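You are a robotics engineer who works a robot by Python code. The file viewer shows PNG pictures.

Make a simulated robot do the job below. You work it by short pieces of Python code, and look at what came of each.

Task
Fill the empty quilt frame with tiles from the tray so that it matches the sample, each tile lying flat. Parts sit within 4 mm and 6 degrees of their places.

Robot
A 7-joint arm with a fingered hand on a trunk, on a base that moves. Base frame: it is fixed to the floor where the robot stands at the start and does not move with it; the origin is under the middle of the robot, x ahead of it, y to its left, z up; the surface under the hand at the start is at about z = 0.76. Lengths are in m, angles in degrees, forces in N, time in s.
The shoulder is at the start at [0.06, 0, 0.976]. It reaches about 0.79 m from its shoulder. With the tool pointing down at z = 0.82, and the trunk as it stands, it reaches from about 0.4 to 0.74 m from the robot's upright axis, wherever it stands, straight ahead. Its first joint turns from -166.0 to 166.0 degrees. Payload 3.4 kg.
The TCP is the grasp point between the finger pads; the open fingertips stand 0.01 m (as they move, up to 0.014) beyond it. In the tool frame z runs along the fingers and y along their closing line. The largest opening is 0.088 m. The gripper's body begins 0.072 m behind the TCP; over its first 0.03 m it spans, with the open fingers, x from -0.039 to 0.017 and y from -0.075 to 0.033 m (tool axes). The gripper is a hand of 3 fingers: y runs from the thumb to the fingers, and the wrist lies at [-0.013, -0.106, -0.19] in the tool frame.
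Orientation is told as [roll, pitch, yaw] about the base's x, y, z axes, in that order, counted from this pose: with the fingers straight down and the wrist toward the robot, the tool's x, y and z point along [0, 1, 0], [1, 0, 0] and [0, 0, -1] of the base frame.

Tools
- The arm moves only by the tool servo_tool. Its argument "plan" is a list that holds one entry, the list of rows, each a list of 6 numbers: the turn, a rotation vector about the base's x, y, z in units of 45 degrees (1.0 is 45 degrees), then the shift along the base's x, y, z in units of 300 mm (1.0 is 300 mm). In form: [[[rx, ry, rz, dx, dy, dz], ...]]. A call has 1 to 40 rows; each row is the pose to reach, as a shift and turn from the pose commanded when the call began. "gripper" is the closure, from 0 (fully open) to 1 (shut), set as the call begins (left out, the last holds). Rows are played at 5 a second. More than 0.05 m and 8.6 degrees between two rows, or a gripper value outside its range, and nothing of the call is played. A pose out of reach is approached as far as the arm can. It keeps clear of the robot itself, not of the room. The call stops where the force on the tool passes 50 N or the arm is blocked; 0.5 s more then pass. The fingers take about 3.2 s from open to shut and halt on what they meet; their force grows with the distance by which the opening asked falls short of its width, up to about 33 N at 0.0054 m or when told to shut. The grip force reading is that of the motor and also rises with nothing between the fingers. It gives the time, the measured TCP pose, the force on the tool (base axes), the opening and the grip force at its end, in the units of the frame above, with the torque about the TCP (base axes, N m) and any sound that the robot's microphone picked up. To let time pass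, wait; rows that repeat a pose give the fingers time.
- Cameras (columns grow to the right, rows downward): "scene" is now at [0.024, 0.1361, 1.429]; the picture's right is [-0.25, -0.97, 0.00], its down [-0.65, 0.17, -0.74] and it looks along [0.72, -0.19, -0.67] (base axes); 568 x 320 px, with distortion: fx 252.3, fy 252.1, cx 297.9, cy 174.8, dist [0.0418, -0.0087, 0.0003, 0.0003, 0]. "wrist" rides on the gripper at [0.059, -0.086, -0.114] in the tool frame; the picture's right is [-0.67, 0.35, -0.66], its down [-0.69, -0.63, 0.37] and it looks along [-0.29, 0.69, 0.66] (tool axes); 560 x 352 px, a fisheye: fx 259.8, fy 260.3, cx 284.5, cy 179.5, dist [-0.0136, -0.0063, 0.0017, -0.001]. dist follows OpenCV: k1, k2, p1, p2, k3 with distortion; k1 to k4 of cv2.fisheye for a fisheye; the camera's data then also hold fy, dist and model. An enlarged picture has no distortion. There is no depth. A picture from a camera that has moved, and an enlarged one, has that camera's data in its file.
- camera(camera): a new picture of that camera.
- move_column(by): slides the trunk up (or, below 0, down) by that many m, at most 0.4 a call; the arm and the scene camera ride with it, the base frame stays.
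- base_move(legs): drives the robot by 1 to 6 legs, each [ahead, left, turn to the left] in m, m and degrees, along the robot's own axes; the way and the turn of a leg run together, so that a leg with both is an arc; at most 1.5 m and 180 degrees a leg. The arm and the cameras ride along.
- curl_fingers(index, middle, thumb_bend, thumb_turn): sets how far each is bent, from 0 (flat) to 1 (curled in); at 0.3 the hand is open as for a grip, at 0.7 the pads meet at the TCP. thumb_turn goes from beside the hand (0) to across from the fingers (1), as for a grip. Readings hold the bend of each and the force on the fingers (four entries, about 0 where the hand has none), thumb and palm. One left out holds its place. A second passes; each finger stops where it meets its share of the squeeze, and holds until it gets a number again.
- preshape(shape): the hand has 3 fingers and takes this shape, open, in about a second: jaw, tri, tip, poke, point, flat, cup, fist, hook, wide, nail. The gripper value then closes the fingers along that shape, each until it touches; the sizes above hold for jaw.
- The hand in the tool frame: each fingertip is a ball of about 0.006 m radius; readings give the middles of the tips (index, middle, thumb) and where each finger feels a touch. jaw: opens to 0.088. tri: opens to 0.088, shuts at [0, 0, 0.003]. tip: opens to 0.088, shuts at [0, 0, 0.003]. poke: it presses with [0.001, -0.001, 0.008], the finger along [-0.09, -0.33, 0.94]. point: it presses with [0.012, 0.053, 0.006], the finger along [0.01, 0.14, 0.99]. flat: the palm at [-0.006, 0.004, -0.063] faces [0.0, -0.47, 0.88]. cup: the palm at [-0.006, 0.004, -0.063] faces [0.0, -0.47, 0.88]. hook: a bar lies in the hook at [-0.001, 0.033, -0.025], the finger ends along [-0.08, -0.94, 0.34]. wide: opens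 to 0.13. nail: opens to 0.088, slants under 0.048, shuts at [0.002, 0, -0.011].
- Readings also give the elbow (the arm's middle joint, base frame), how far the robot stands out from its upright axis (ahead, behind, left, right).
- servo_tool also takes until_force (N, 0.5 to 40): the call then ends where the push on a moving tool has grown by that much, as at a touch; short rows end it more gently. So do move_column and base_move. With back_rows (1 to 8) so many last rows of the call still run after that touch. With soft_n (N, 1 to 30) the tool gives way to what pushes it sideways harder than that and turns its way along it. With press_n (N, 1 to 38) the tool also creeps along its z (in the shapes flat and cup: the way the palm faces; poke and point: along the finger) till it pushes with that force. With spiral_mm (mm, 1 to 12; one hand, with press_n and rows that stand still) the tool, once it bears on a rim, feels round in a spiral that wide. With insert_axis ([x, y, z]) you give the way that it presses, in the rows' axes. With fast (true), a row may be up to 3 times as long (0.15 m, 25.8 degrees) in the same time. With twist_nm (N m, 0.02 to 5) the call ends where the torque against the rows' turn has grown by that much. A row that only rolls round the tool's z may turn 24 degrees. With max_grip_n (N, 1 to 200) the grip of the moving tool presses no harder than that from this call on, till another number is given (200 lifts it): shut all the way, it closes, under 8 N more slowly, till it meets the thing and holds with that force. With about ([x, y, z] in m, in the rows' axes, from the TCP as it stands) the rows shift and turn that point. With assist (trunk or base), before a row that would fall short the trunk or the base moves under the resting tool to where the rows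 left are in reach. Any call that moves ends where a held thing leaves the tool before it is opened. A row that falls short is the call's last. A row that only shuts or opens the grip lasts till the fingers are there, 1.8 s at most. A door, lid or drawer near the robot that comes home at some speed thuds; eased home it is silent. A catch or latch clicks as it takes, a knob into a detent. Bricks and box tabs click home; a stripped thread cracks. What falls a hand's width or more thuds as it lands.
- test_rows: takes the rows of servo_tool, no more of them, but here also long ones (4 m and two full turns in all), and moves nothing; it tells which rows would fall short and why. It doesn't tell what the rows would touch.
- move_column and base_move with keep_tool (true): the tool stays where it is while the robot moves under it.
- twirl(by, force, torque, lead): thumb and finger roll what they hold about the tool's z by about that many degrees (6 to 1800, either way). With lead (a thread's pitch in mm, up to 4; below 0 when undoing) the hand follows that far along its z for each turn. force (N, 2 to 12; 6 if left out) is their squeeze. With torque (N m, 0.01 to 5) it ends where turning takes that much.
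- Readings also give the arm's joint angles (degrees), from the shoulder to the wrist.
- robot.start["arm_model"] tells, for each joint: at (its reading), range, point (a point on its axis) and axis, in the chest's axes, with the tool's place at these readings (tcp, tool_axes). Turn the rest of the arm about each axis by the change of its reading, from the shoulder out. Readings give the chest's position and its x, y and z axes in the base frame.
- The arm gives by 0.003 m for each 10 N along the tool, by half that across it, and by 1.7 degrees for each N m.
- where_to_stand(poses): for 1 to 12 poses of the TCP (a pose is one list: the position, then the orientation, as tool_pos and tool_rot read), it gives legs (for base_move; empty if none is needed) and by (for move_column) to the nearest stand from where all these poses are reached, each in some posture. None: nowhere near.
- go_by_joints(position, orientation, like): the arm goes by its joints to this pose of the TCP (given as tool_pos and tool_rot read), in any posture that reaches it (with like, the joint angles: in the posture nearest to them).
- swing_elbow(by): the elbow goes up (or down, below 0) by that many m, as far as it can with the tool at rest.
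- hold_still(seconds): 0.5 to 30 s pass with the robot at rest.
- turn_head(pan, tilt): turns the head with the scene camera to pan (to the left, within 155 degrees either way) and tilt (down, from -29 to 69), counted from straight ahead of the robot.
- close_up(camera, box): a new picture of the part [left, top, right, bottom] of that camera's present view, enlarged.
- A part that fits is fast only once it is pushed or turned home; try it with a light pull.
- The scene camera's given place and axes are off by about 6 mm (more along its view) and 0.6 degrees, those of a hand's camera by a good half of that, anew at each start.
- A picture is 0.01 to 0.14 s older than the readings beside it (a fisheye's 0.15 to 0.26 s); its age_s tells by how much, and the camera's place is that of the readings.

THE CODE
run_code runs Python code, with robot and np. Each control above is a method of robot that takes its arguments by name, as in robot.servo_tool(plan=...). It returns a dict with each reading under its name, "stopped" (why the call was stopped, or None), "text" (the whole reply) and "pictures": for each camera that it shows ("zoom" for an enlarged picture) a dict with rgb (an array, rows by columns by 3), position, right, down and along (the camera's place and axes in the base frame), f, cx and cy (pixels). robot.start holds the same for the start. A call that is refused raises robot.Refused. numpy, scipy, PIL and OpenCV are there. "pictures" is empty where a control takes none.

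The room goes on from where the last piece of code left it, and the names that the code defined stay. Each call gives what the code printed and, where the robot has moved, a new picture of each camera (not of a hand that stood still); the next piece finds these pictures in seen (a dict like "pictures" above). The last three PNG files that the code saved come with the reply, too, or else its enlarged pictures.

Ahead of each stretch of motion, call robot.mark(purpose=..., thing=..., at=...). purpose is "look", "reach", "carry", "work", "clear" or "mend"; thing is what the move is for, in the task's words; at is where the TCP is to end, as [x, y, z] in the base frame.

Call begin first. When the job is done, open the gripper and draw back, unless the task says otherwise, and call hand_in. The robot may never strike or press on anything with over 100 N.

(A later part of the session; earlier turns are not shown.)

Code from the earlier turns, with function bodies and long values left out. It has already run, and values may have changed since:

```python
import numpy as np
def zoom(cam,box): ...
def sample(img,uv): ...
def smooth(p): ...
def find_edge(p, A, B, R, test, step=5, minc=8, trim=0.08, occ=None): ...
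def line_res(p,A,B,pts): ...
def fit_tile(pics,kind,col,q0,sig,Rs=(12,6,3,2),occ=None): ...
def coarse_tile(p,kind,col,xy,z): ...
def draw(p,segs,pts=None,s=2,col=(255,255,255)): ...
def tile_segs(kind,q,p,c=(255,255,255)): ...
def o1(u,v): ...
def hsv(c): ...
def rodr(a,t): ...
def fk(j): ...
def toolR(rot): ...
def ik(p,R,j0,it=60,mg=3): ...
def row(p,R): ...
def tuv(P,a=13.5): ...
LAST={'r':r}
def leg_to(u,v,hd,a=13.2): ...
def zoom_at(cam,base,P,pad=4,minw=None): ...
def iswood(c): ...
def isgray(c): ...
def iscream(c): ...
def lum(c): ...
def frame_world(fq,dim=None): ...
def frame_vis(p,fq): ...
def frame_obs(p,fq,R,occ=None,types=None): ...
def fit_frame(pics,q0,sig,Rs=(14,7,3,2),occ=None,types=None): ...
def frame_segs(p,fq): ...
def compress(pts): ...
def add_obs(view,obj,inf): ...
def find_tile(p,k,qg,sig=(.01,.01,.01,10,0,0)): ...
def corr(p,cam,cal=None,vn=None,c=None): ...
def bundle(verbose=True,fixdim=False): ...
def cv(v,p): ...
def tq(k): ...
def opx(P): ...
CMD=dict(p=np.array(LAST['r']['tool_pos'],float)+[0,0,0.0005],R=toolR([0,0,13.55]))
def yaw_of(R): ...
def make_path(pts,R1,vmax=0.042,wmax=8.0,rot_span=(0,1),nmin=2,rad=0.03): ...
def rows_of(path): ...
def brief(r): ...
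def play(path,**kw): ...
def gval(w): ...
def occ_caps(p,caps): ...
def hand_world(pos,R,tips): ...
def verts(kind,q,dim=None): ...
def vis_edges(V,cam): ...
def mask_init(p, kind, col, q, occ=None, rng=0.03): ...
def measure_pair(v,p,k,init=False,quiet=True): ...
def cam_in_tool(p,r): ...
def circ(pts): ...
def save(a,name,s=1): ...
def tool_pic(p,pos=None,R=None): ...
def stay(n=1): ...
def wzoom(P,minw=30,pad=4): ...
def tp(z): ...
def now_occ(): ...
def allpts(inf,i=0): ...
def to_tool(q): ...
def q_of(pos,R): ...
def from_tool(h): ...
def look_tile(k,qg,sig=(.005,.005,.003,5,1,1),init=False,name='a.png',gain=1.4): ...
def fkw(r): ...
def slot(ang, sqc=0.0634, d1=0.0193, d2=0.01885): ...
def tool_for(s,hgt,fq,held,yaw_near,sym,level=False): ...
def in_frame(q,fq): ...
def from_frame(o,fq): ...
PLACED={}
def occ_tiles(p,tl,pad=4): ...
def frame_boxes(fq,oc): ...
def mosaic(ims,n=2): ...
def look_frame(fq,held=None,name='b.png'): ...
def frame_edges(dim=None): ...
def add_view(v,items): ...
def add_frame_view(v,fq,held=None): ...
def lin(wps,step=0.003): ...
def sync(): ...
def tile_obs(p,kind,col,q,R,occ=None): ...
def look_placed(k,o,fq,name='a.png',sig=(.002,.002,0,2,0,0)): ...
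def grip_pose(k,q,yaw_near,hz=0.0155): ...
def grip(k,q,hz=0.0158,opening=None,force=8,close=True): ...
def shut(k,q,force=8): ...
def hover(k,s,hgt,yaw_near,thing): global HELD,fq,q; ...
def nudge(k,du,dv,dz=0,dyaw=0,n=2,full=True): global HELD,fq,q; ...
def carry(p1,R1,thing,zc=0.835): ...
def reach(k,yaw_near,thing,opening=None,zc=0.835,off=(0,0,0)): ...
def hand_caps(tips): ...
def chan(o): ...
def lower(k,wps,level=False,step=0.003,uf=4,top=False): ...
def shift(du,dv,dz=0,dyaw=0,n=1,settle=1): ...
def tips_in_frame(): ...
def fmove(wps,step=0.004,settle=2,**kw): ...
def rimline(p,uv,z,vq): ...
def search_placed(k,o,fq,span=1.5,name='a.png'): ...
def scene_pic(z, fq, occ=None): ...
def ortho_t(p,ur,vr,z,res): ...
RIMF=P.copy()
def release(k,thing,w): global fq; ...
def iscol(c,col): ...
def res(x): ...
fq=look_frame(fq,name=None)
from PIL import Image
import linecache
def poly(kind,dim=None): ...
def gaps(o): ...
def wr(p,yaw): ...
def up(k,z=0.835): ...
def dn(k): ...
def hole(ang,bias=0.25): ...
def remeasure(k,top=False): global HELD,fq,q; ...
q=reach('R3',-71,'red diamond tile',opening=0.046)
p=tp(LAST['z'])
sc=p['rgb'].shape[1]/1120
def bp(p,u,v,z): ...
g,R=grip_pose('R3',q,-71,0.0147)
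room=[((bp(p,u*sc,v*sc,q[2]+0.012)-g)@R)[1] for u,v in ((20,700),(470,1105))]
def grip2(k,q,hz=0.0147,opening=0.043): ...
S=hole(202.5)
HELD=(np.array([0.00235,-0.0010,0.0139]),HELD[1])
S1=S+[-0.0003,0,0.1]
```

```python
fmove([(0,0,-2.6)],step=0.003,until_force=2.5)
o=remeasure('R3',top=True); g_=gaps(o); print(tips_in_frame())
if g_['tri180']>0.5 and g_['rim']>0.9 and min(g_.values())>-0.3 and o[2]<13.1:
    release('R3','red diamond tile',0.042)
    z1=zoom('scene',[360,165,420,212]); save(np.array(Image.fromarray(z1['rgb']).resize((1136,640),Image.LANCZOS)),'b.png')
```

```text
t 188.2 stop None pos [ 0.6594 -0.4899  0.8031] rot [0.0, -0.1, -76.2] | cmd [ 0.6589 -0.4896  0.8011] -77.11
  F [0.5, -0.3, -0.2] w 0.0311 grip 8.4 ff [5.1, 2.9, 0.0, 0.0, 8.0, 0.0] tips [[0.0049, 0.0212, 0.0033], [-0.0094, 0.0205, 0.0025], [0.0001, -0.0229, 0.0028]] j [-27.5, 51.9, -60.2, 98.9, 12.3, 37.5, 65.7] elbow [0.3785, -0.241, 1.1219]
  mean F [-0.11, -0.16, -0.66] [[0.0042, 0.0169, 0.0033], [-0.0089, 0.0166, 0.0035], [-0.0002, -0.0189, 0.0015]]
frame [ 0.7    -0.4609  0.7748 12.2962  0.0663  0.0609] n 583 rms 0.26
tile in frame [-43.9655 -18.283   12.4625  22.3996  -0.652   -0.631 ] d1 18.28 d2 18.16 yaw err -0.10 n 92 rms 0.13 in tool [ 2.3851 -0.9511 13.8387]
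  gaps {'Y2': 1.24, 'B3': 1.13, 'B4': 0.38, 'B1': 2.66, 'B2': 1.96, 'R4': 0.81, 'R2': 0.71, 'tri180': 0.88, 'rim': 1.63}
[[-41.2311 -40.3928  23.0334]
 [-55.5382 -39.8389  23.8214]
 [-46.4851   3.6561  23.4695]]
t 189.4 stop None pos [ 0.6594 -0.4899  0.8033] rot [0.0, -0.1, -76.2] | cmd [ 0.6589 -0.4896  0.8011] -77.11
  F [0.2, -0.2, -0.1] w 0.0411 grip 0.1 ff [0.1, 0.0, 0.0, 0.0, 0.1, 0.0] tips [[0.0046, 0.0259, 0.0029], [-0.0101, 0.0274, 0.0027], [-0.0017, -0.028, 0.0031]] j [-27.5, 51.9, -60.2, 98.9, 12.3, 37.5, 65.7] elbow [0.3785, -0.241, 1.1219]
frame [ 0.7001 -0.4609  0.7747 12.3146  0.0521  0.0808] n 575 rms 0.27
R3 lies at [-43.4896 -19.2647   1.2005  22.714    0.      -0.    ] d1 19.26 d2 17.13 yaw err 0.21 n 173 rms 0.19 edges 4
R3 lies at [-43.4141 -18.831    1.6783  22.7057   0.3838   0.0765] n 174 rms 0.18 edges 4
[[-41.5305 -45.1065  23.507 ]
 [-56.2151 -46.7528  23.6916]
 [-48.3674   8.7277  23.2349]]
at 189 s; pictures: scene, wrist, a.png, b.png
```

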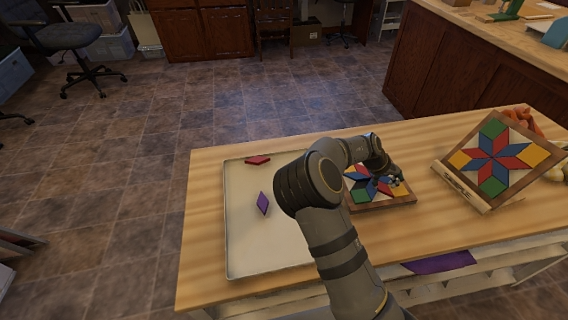

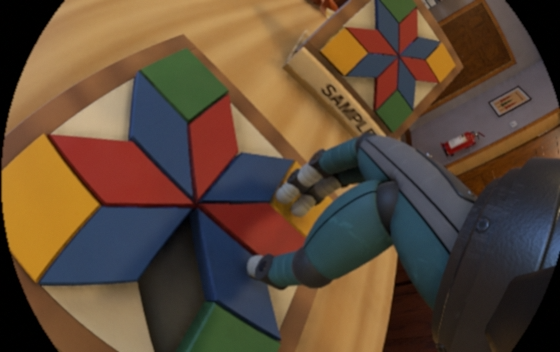

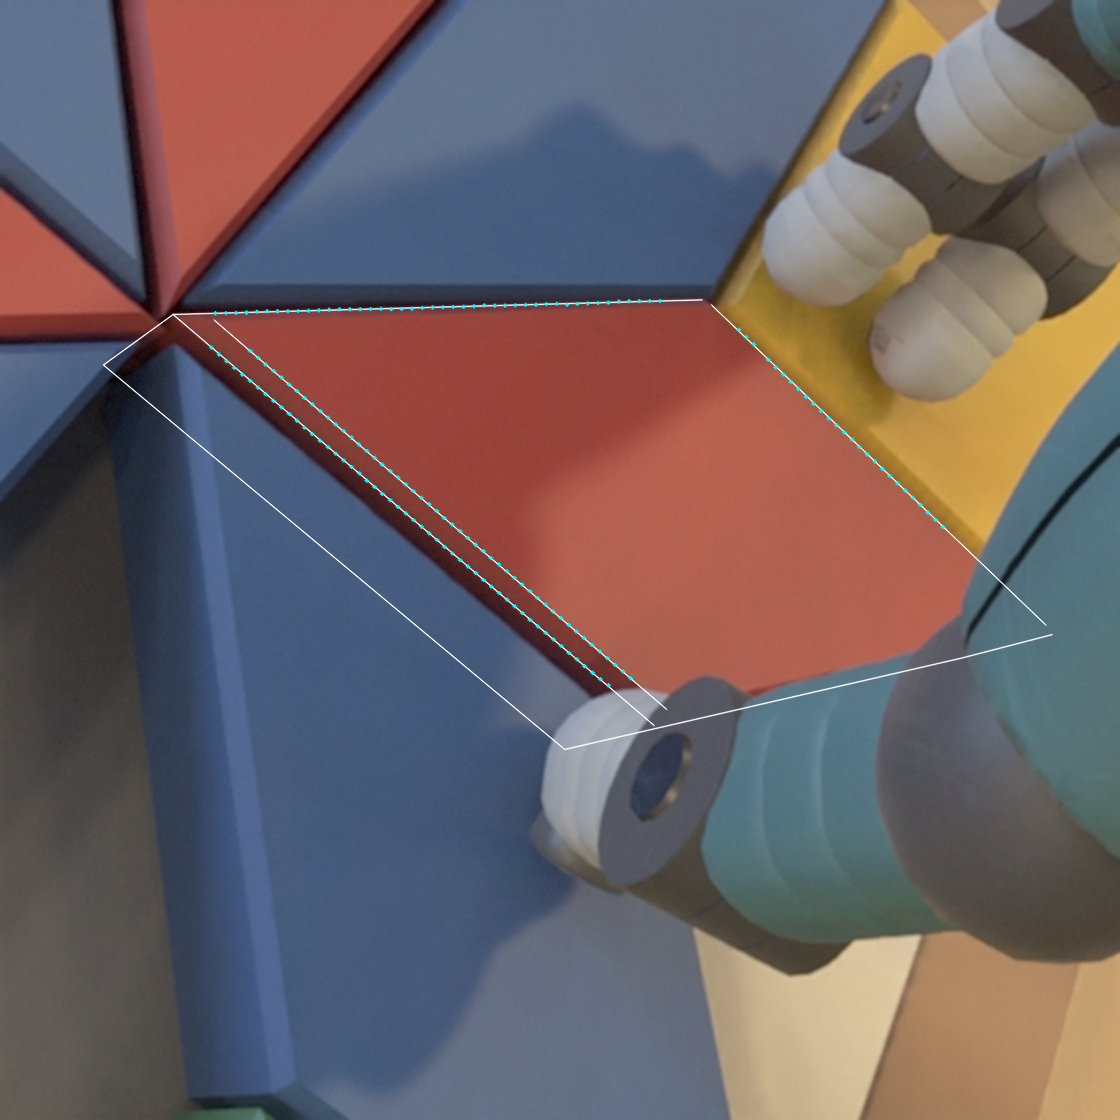

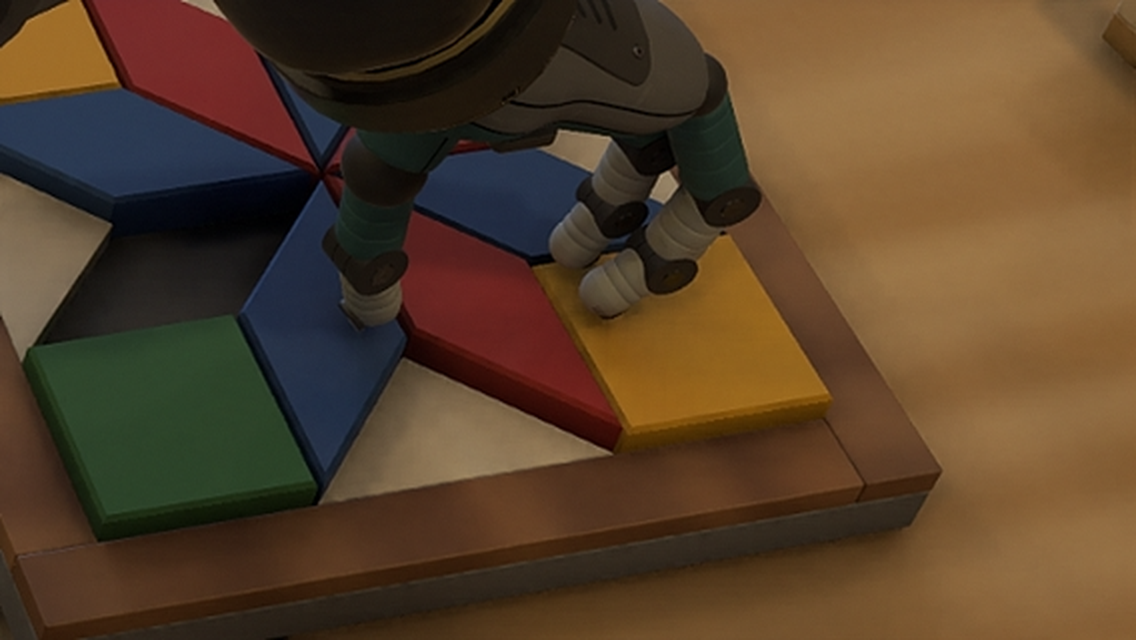

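```python
PLACED['R3']=np.array([-43.5,-19.1,1.2,22.7,0,0])
for k in ('G2','B1','B4','R2','Y1'): search_placed(k,PLACED[k],fq,span=0.7,name=None); print('   was',PLACED[k])
print(RIMF)
g,R=grip_pose('R1',tq('R1'),-11,0.0145)
print('rim in tool',[( (np.r_[np.array(x)[:2],g[2]]-g)@R*1000).round(1) for x in RIMF])
print('tile in tool',((verts('di',tq('R1'))[:4]-g)@R*1000).round(1))
z1=zoom('scene',[238,148,278,172]); save(np.array(Image.fromarray(z1['rgb']).resize((1136,640),Image.LANCZOS)),'b.png')
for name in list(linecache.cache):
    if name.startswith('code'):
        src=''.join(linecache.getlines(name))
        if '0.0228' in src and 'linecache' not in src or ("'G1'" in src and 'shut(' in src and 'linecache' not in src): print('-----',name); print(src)
```

```text
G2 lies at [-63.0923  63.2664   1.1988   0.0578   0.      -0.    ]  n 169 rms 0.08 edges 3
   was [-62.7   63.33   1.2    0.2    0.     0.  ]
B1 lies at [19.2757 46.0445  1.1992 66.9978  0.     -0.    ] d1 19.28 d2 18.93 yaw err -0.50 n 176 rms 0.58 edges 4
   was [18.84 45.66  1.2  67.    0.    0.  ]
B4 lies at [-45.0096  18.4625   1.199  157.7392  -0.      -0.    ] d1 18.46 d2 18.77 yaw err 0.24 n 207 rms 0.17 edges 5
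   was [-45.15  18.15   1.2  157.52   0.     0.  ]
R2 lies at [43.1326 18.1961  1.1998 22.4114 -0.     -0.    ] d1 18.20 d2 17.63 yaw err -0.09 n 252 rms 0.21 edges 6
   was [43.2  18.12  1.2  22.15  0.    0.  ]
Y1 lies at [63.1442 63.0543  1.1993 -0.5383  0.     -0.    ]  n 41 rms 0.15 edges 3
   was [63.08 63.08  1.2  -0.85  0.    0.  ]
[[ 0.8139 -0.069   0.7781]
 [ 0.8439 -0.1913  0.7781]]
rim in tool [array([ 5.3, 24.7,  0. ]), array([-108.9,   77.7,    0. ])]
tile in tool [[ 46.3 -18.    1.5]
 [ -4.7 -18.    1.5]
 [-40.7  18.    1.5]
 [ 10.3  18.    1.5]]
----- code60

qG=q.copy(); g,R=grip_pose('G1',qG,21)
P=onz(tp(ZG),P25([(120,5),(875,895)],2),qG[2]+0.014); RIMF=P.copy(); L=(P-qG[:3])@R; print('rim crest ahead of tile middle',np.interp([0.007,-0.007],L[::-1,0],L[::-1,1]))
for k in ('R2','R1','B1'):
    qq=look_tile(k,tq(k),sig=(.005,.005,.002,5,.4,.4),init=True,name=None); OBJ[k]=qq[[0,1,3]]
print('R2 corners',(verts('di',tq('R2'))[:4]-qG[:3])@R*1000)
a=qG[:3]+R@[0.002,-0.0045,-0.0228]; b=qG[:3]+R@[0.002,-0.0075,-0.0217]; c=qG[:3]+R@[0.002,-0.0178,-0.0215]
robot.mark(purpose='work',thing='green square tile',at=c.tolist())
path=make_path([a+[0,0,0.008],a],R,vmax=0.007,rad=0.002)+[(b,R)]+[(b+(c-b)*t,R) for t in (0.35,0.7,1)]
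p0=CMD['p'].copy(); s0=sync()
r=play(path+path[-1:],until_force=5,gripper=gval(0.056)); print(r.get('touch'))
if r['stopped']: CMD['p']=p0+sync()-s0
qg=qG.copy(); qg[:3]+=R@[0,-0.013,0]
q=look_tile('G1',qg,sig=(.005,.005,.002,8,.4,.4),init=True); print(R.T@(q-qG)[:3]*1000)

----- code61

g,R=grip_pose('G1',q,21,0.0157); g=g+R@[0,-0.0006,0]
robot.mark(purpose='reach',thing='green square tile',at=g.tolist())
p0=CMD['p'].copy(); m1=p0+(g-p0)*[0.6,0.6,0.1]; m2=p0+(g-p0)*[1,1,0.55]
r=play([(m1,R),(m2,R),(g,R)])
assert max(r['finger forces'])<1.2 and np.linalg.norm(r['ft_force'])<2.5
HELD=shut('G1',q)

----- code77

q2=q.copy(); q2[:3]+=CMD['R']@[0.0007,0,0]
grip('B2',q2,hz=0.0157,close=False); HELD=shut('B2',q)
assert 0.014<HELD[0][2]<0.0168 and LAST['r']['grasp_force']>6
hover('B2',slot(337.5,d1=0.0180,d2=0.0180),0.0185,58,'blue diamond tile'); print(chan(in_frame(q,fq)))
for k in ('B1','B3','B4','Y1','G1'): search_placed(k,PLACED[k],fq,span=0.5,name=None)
at 189 s; pictures: b.png
```

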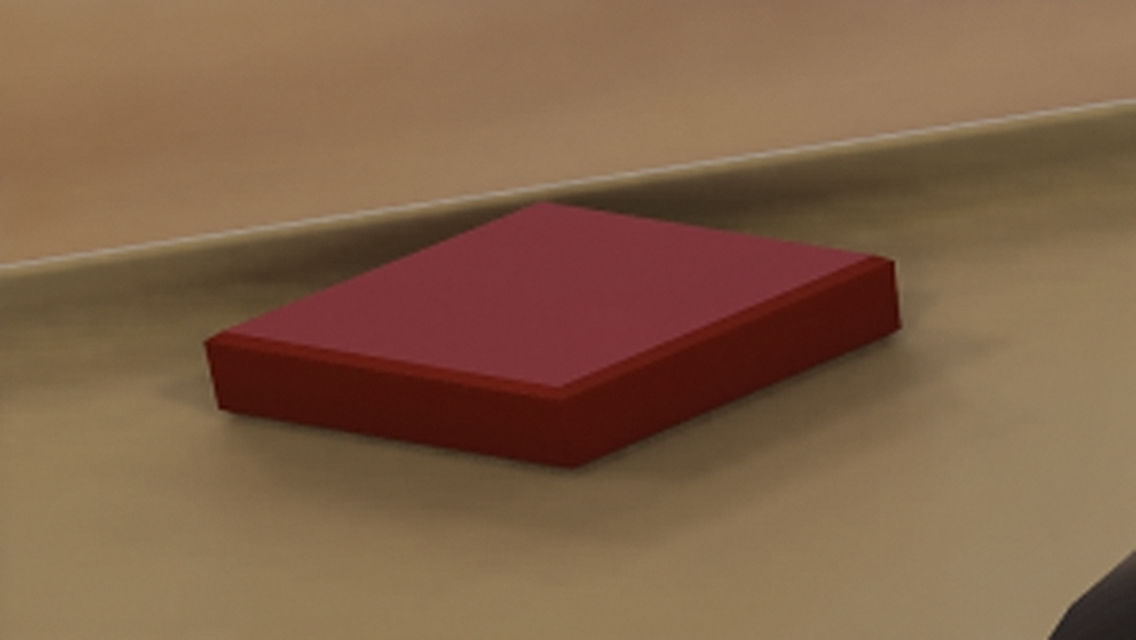

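```python
PLACED['G2']=np.array([-62.9,63.3,1.2,0.1,0,0]); PLACED['B1']=np.array([19.0,45.8,1.2,67.0,0,0]); PLACED['B4']=np.array([-45.05,18.35,1.2,157.65,0,0])
g,R=grip_pose('R1',tq('R1'),-11)
q=reach('R1',-11,'red diamond tile',opening=0.046,off=R@np.array([0,-0.007,0]))
ZG=LAST['z']
```

```text
t 193.8 stop None pos [ 0.7833 -0.069   0.8055] rot [-0.1, 0.2, -10.8] | cmd [ 0.7818 -0.0681  0.8043] -11.15
  F [-0.9, 1.3, 0.2] w 0.0454 grip 0.0 ff [0.0, 0.0, 0.0, 0.0, 0.1, 0.0] tips [[0.0052, 0.0291, 0.0024], [-0.0094, 0.0289, 0.0026], [-0.0007, -0.0302, 0.0031]] j [-30.3, 72.0, -37.8, 36.5, 11.3, 49.2, 44.4] elbow [0.399, -0.1972, 1.0332]
R1 [  0.7876  -0.0649   0.7641 101.1302   0.05    -0.2082] n 269 rms 0.19 edges 7 f 992.0 in tool [ 4.1798  5.0095 40.207 ]
at 194 s; pictures: scene, wrist, a.png
```

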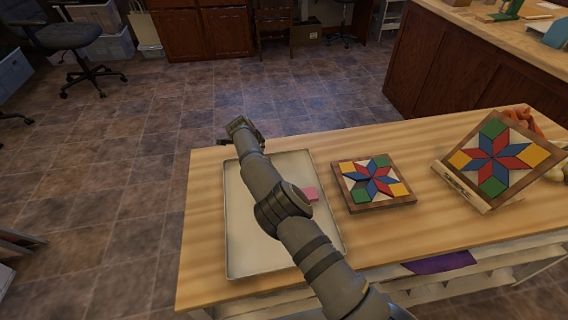

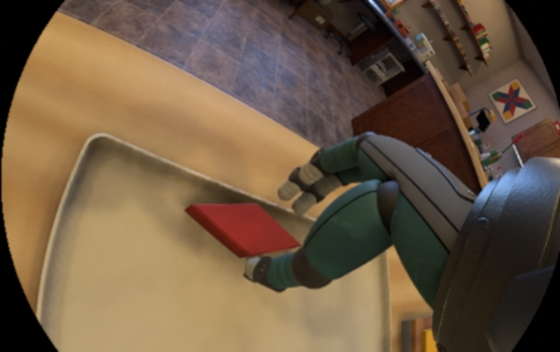

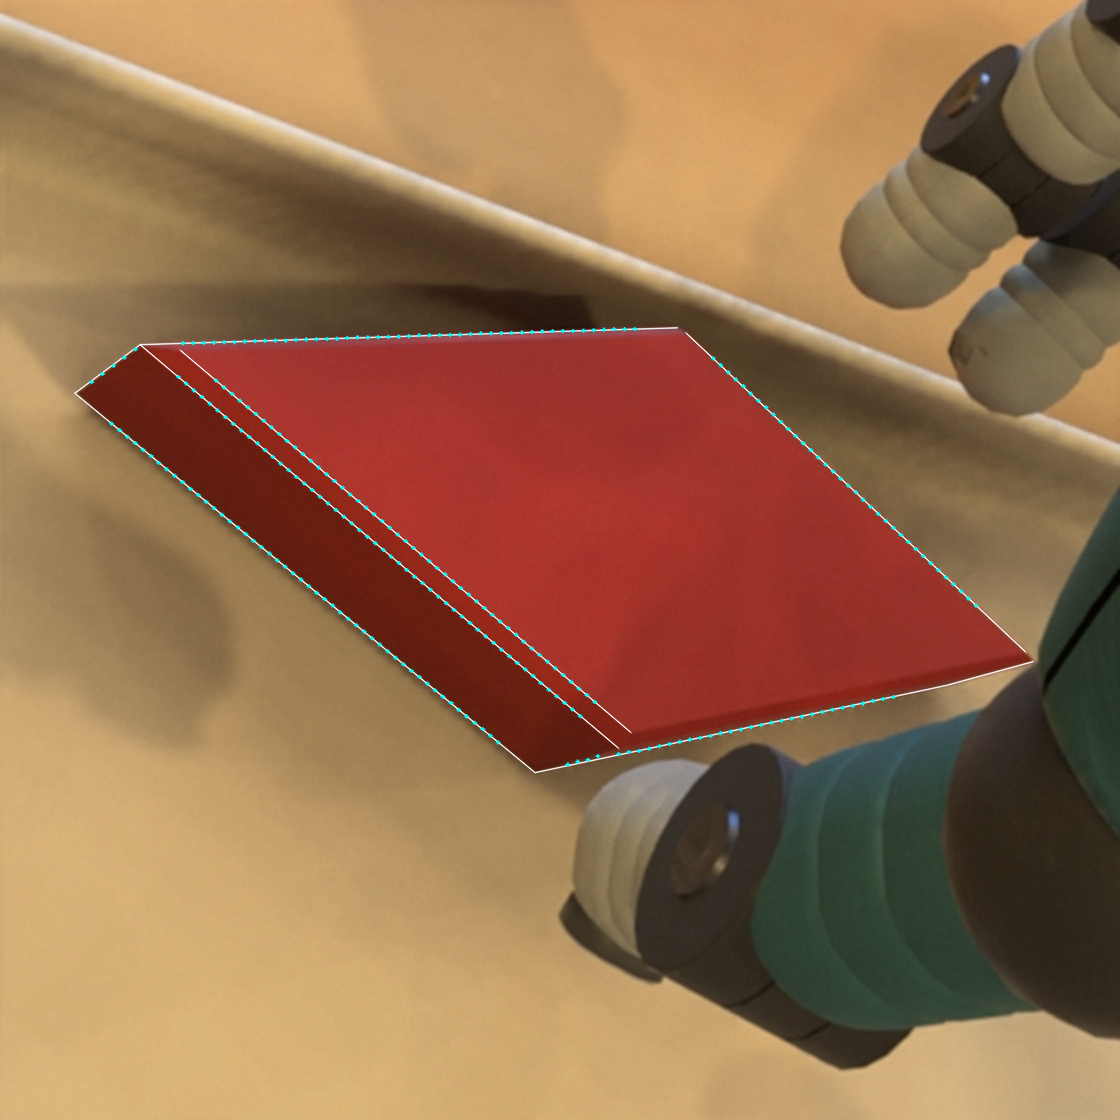

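```python
qG=q.copy(); g,R=grip_pose('R1',qG,-11)
p=tp(ZG); sc=p['rgb'].shape[1]/1120
P=np.array([bp(p,u*sc,v*sc,qG[2]+0.013) for u,v in ((10,22),(1110,450))]); L=(P-qG[:3])@R; RIM1=P.copy()
print('rim crest ahead of tile middle',np.interp([0.004,-0.011],L[::-1,0],L[::-1,1]))
a=qG[:3]+R@[-0.0015,-0.0070,-0.0222]; b=qG[:3]+R@[-0.0015,-0.0102,-0.0208]; c=qG[:3]+R@[-0.0015,-0.0215,-0.0203]
robot.mark(purpose='work',thing='red diamond tile',at=c.tolist())
path=make_path([a+[0,0,0.008],a],R,vmax=0.007,rad=0.002)+[(b,R)]+[(b+(c-b)*t,R) for t in (0.35,0.7,1)]
t=robot.test_rows(plan=[rows_of(path)])['text']; assert t.startswith('every'),t
p0=CMD['p'].copy(); s0=sync()
r=play(path+path[-1:]*2,until_force=5); print(r.get('touch'))
if r['stopped']: CMD['p']=p0+sync()-s0
qg=qG.copy(); qg[:3]+=R@[0,-0.015,0]
q=look_tile('R1',qg,sig=(.005,.005,.002,8,.4,.4),init=True); print(R.T@(q-qG)[:3]*1000)
```

```text
rim crest ahead of tile middle [0.0247 0.0316]
t 196.1 stop None pos [ 0.768  -0.0626  0.7859] rot [0.0, 0.2, -10.7] | cmd [ 0.7662 -0.0622  0.7844] -11.37
  F [-0.2, -0.1, -0.1] w 0.0456 grip 0.0 ff [0.0, 0.1, 0.1, 0.1, 0.0, 0.0] tips [[0.0052, 0.0291, 0.0024], [-0.0094, 0.0289, 0.0026], [-0.0007, -0.0302, 0.0031]] j [-34.7, 70.3, -38.3, 45.2, 10.6, 44.1, 46.4] elbow [0.3829, -0.1869, 1.0374]
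None
R1 [  0.7718  -0.0631   0.7649 101.5813   0.0339  -0.2353] n 212 rms 0.26 edges 7 f 965.6 in tool [ 0.1462  5.6869 19.5335]
[ -1.3538 -15.8131  -0.7665]
at 196 s; pictures: scene, wrist, a.png
```

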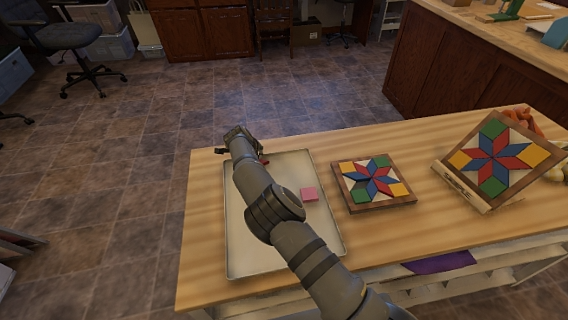

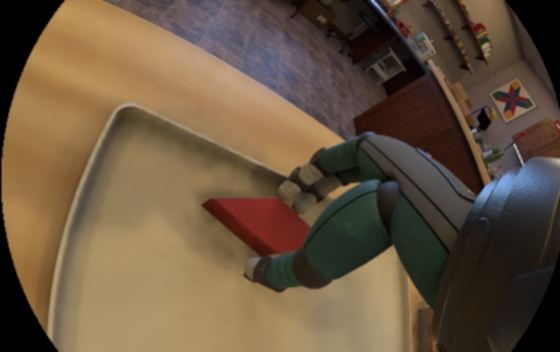

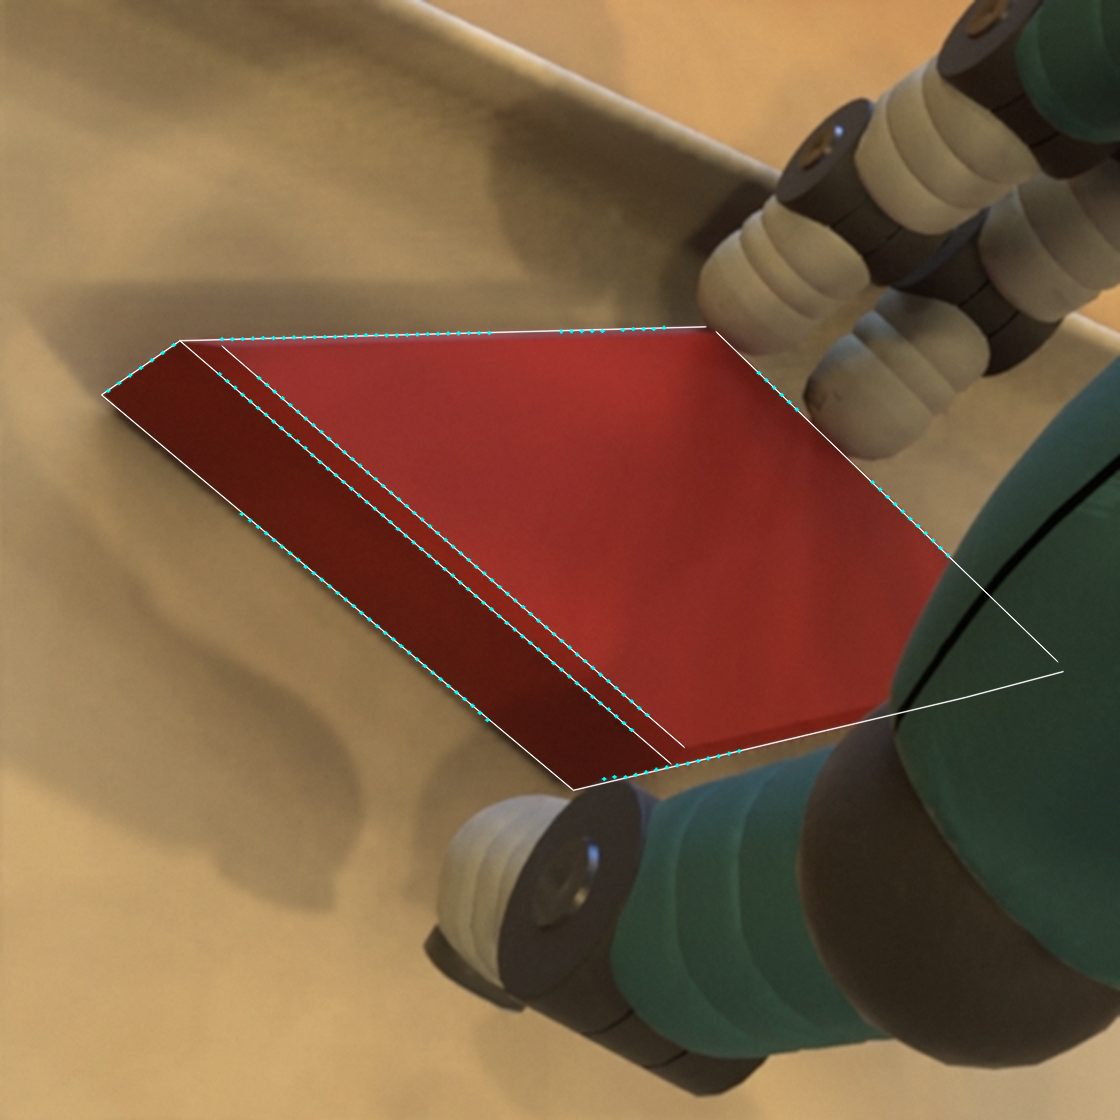

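```python
g,R=grip_pose('R1',q,-11,0.0143); g=g+R@[0,-0.0004,0]
robot.mark(purpose='reach',thing='red diamond tile',at=g.tolist())
p0=CMD['p'].copy(); m1=p0+(g-p0)*[0.6,0.6,0.1]; m2=p0+(g-p0)*[1,1,0.55]
r=play([(m1,R),(m2,R),(g,R)])
assert max(r['finger forces'])<1.2 and np.linalg.norm(r['ft_force'])<2.5
HELD=shut('R1',q)
```

```text
t 197.0 stop None pos [ 0.7733 -0.0672  0.7796] rot [0.0, 0.2, -10.3] | cmd [ 0.7709 -0.0658  0.7792] -10.92
  F [-0.4, 0.9, -0.4] w 0.0456 grip 0.0 ff [0.1, 0.0, 0.1, 0.0, 0.0, 0.0] tips [[0.0052, 0.0291, 0.0024], [-0.0094, 0.0289, 0.0026], [-0.0007, -0.0302, 0.0031]] j [-33.4, 71.3, -37.7, 43.8, 10.8, 43.7, 45.4] elbow [0.3904, -0.1873, 1.0356]
t 198.3 stop None pos [ 0.7732 -0.0672  0.7795] rot [0.0, 0.2, -10.3] | cmd [ 0.7709 -0.0658  0.7792] -10.92
  F [0.0, 0.7, 0.5] w 0.0313 grip 7.8 ff [4.4, 2.7, 0.0, 0.0, 6.9, 0.0] tips [[0.0048, 0.0208, 0.0031], [-0.0097, 0.0224, 0.0031], [0.0002, -0.0231, 0.0034]] j [-33.4, 71.3, -37.7, 43.9, 10.8, 43.6, 45.4] elbow [0.3904, -0.1873, 1.0356]
  touch [[0.0046, 0.0168, 0.0032], [-0.0101, 0.0172, 0.0029], [0.0005, -0.0192, 0.0033]]
R1 [  0.7704  -0.0628   0.7648 100.2857  -2.0604   0.5446] n 194 rms 0.47 edges 6 f 912.1 in tool [ 2.8765 -1.0747 14.3875]
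at 198 s; pictures: scene, wrist, a.png
```

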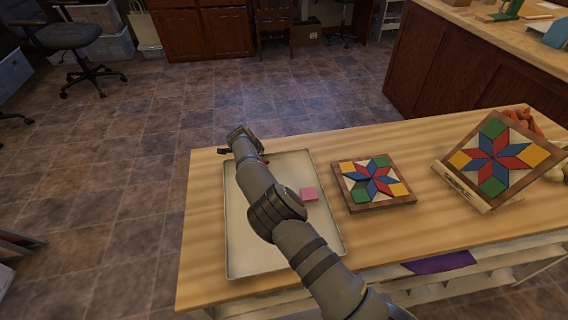

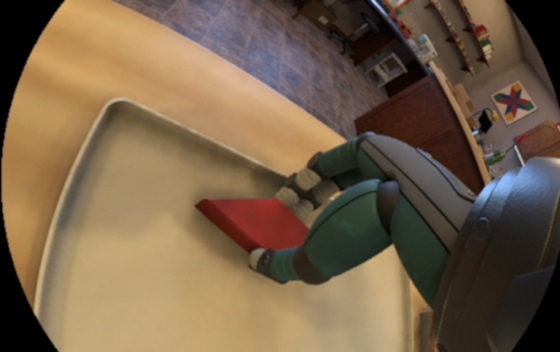

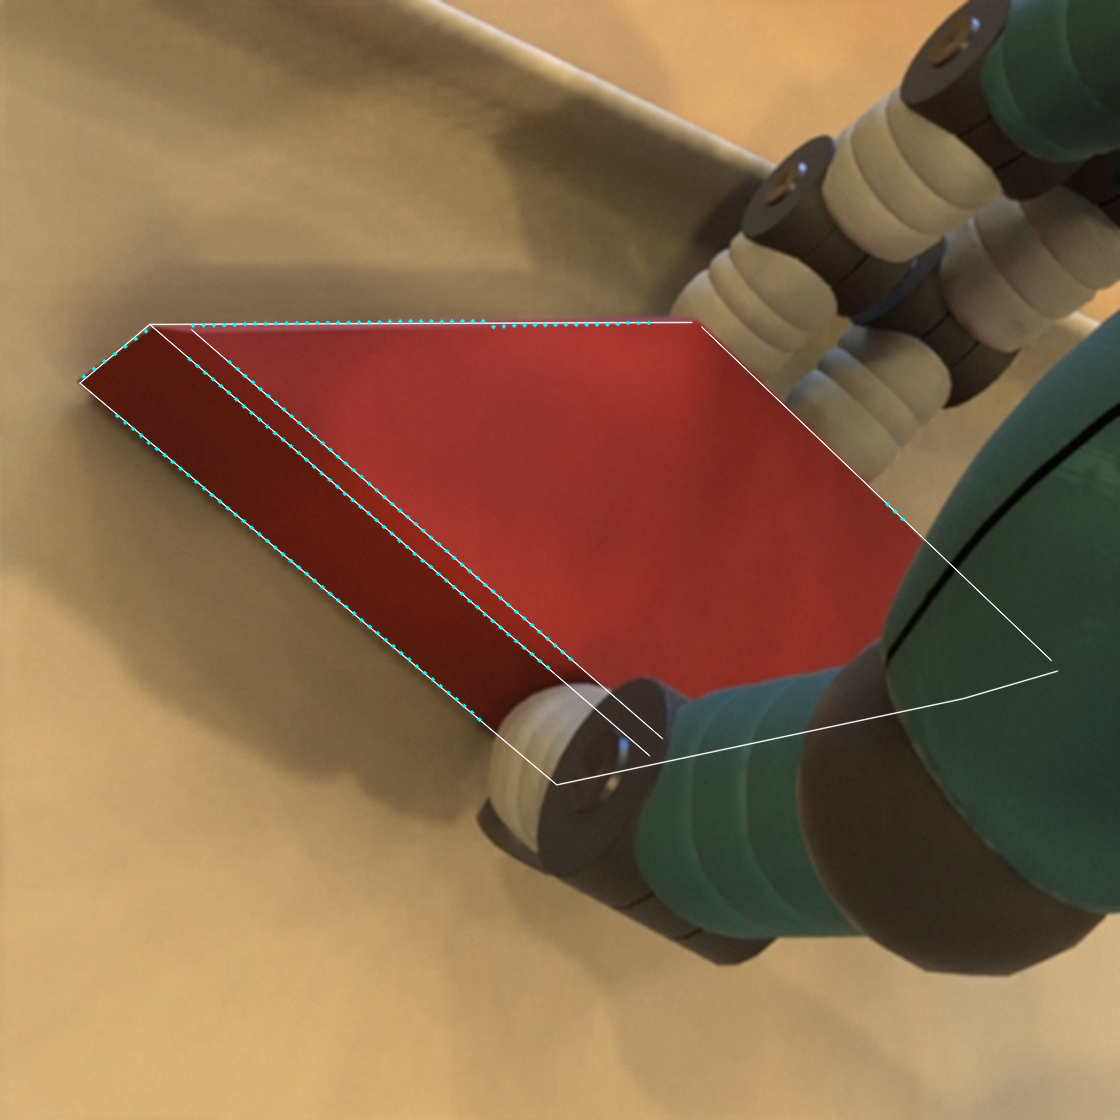

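```python
qq=from_tool(HELD); qq[4:]=0; qq[3]=100.9; HELD=(np.array([0.0029,-0.0009,0.0142]),to_tool(qq)[1])
S=hole(112.5,bias=0.15)
hover('R1',S,0.0215,13,'red diamond tile')
for k in ('G2','B1','B4','R2'): look_placed(k,PLACED[k],fq,name=None); print('   was',PLACED[k])
print(tips_in_frame())
```

```text
112.5 [-18.6932  44.4321 112.5   ] d1 18.69 d2 18.20 yaw err 0.00 {'G2': 0.51, 'B3': 2.4, 'B4': 0.93, 'B1': 1.27, 'B2': 2.9, 'R4': 1.05, 'R2': 0.58, 'R3': 1.86, 'tri90': 0.92, 'rim': 1.2}
t 202.6 stop None pos [ 0.6739 -0.4262  0.8122] rot [-0.2, 0.1, 13.9] | cmd [ 0.6715 -0.4239  0.8113] 13.38
  F [-0.4, 0.4, -0.8] w 0.0299 grip 8.4 ff [4.8, 2.9, 0.1, 0.0, 7.7, 0.0] tips [[0.0048, 0.0208, 0.0031], [-0.0102, 0.0209, 0.003], [0.0002, -0.0231, 0.0034]] j [44.2, 26.5, 17.9, 109.4, 38.5, 15.9, -65.3] elbow [0.3314, -0.4261, 1.196]
  touch [[0.0054, 0.0175, 0.0027], [-0.0106, 0.0166, 0.0031], [0.0006, -0.0191, 0.0036]]
R1 [  0.6694  -0.4209   0.7971 125.401   -0.6513  -0.0584] n 186 rms 0.15 edges 5 f 904.5 in tool [ 3.3926 -1.4141 14.1722]
frame [ 0.6981 -0.4603  0.7751 12.8876 -0.0128 -0.4116] n 236 rms 0.48
tile in frame [-19.0612  44.7463  22.2226 112.5158  -0.5437   0.4867] aim [-18.6932  44.4321 112.5   ]
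G2 lies at [-62.8079  63.2872   1.1993  -0.2616  -0.      -0.    ] n 226 rms 0.64 edges 5
   was [-62.9  63.3   1.2   0.1   0.    0. ]
B1 lies at [19.4711 45.4515  1.1961 66.7162 -0.     -0.    ] n 128 rms 0.16 edges 3
   was [19.  45.8  1.2 67.   0.   0. ]
B4 lies at [-44.9496  18.1841   1.199  157.6932  -0.      -0.    ] n 219 rms 0.23 edges 4
   was [-45.05  18.35   1.2  157.65   0.     0.  ]
R2 lies at [43.4666 19.536   1.2007 13.0268 -0.     -0.    ] n 8 rms 0.21 edges 1
   was [43.2  18.12  1.2  22.15  0.    0.  ]
[[  3.2164  46.3251  33.1431]
 [  3.4463  31.3263  33.2142]
 [-40.6434  41.3472  33.139 ]]
at 203 s; pictures: scene, wrist, a.png, b.png
```

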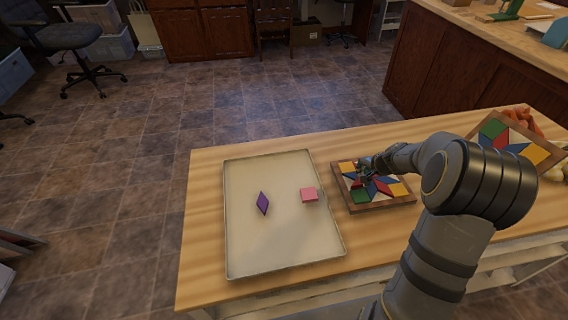

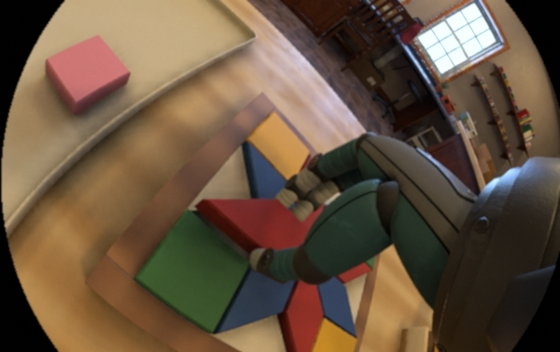

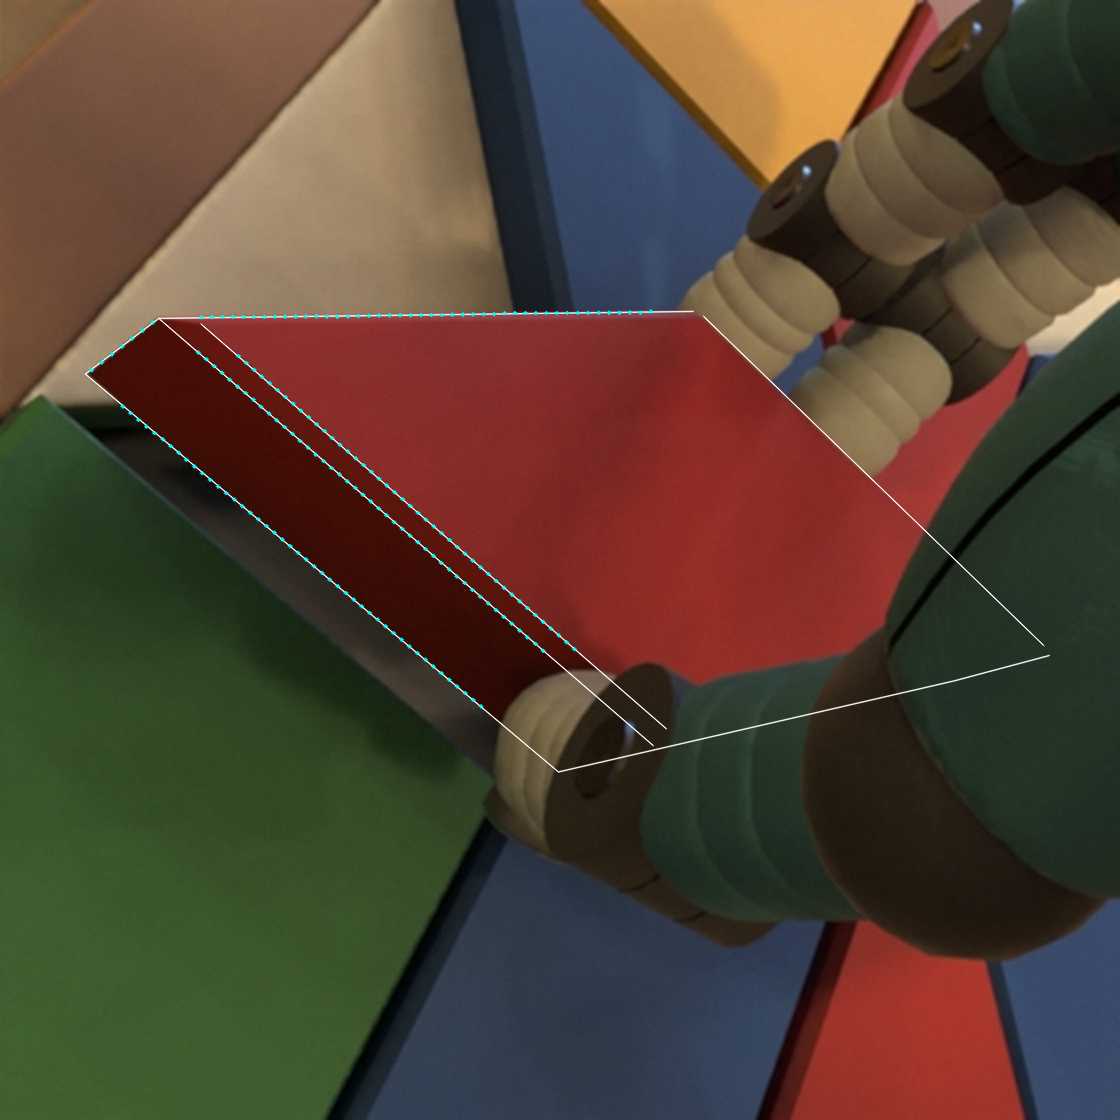

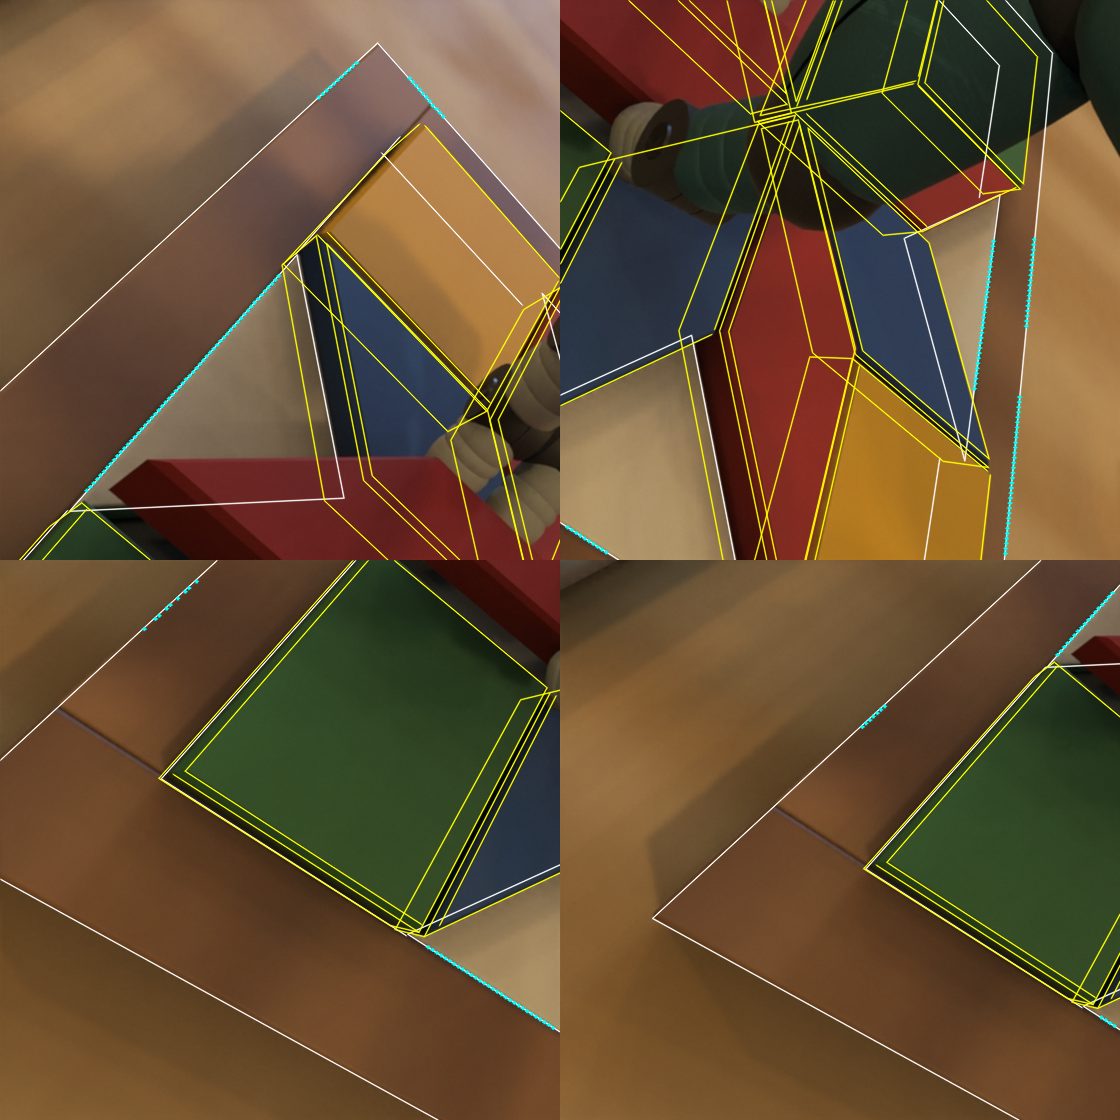

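```python
HELD=(np.array([0.0032,-0.0010,0.0148]),HELD[1]); print(in_frame(from_tool(HELD),fq))
S1=np.array([-0.0184,0.0441,112.5])
o=lower('R1',[(S1,0.018),(S1,0.0148)],uf=3,top=True)
for k in ('G2','B1','B4'): look_placed(k,PLACED[k],fq,name=None); print('   was',PLACED[k])
print(tips_in_frame())
z1=zoom('scene',[335,160,395,208]); save(np.array(Image.fromarray(z1['rgb']).resize((1136,640),Image.LANCZOS)),'b.png')
```

```text
[-18.6498  44.5584  21.5916 112.5158  -0.5437   0.4867]
t 204.0 stop None pos [ 0.6738 -0.4251  0.8063] rot [-0.2, 0.1, 13.9] | cmd [ 0.6719 -0.4243  0.8045] 13.37
  F [-0.8, 0.3, 0.0] w 0.03 grip 8.3 ff [4.9, 2.7, 0.0, 0.0, 7.7, 0.0] tips [[0.0048, 0.0208, 0.0031], [-0.0105, 0.0205, 0.004], [0.0002, -0.0231, 0.0034]] j [45.0, 27.6, 18.7, 109.4, 38.9, 15.1, -66.3] elbow [0.3307, -0.4292, 1.1924]
  touch [[0.0049, 0.0168, 0.0032], [-0.0099, 0.0164, 0.0033], [-0.0003, -0.0187, 0.0031]] mean F [0.35, -0.18, -0.05]
frame [ 0.6985 -0.4598  0.7739 12.9469 -0.3838 -0.3973] n 215 rms 0.36
tile in frame [-18.8878  43.7665  16.2993 113.275    0.4033  -0.0375] d1 18.89 d2 17.59 yaw err 0.78 n 121 rms 0.18 in tool [ 3.3295 -1.0046 14.7979]
  gaps {'G2': -0.19, 'B3': 2.09, 'B4': 0.35, 'B1': 0.91, 'B2': 2.49, 'R4': 0.66, 'R2': 0.01, 'R3': 1.44, 'tri90': 1.43, 'rim': 2.11}
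G2 lies at [-62.7469  63.1226   1.1978  -0.5524   0.      -0.    ] n 178 rms 1.12 edges 5
   was [-62.9  63.3   1.2   0.1   0.    0. ]
B1 lies at [20.5395 45.4025  1.1887 66.4363 -0.     -0.    ] n 130 rms 0.2 edges 3
   was [19.  45.8  1.2 67.   0.   0. ]
B4 lies at [-44.8871  17.8937   1.1955 157.6777   0.      -0.    ] n 213 rms 0.33 edges 4
   was [-45.05  18.35   1.2  157.65   0.     0.  ]
[[  2.9667  45.303   27.8952]
 [  2.7741  30.009   26.8726]
 [-40.8994  40.3822  27.7861]]
at 204 s; pictures: scene, wrist, a.png, b.png
```

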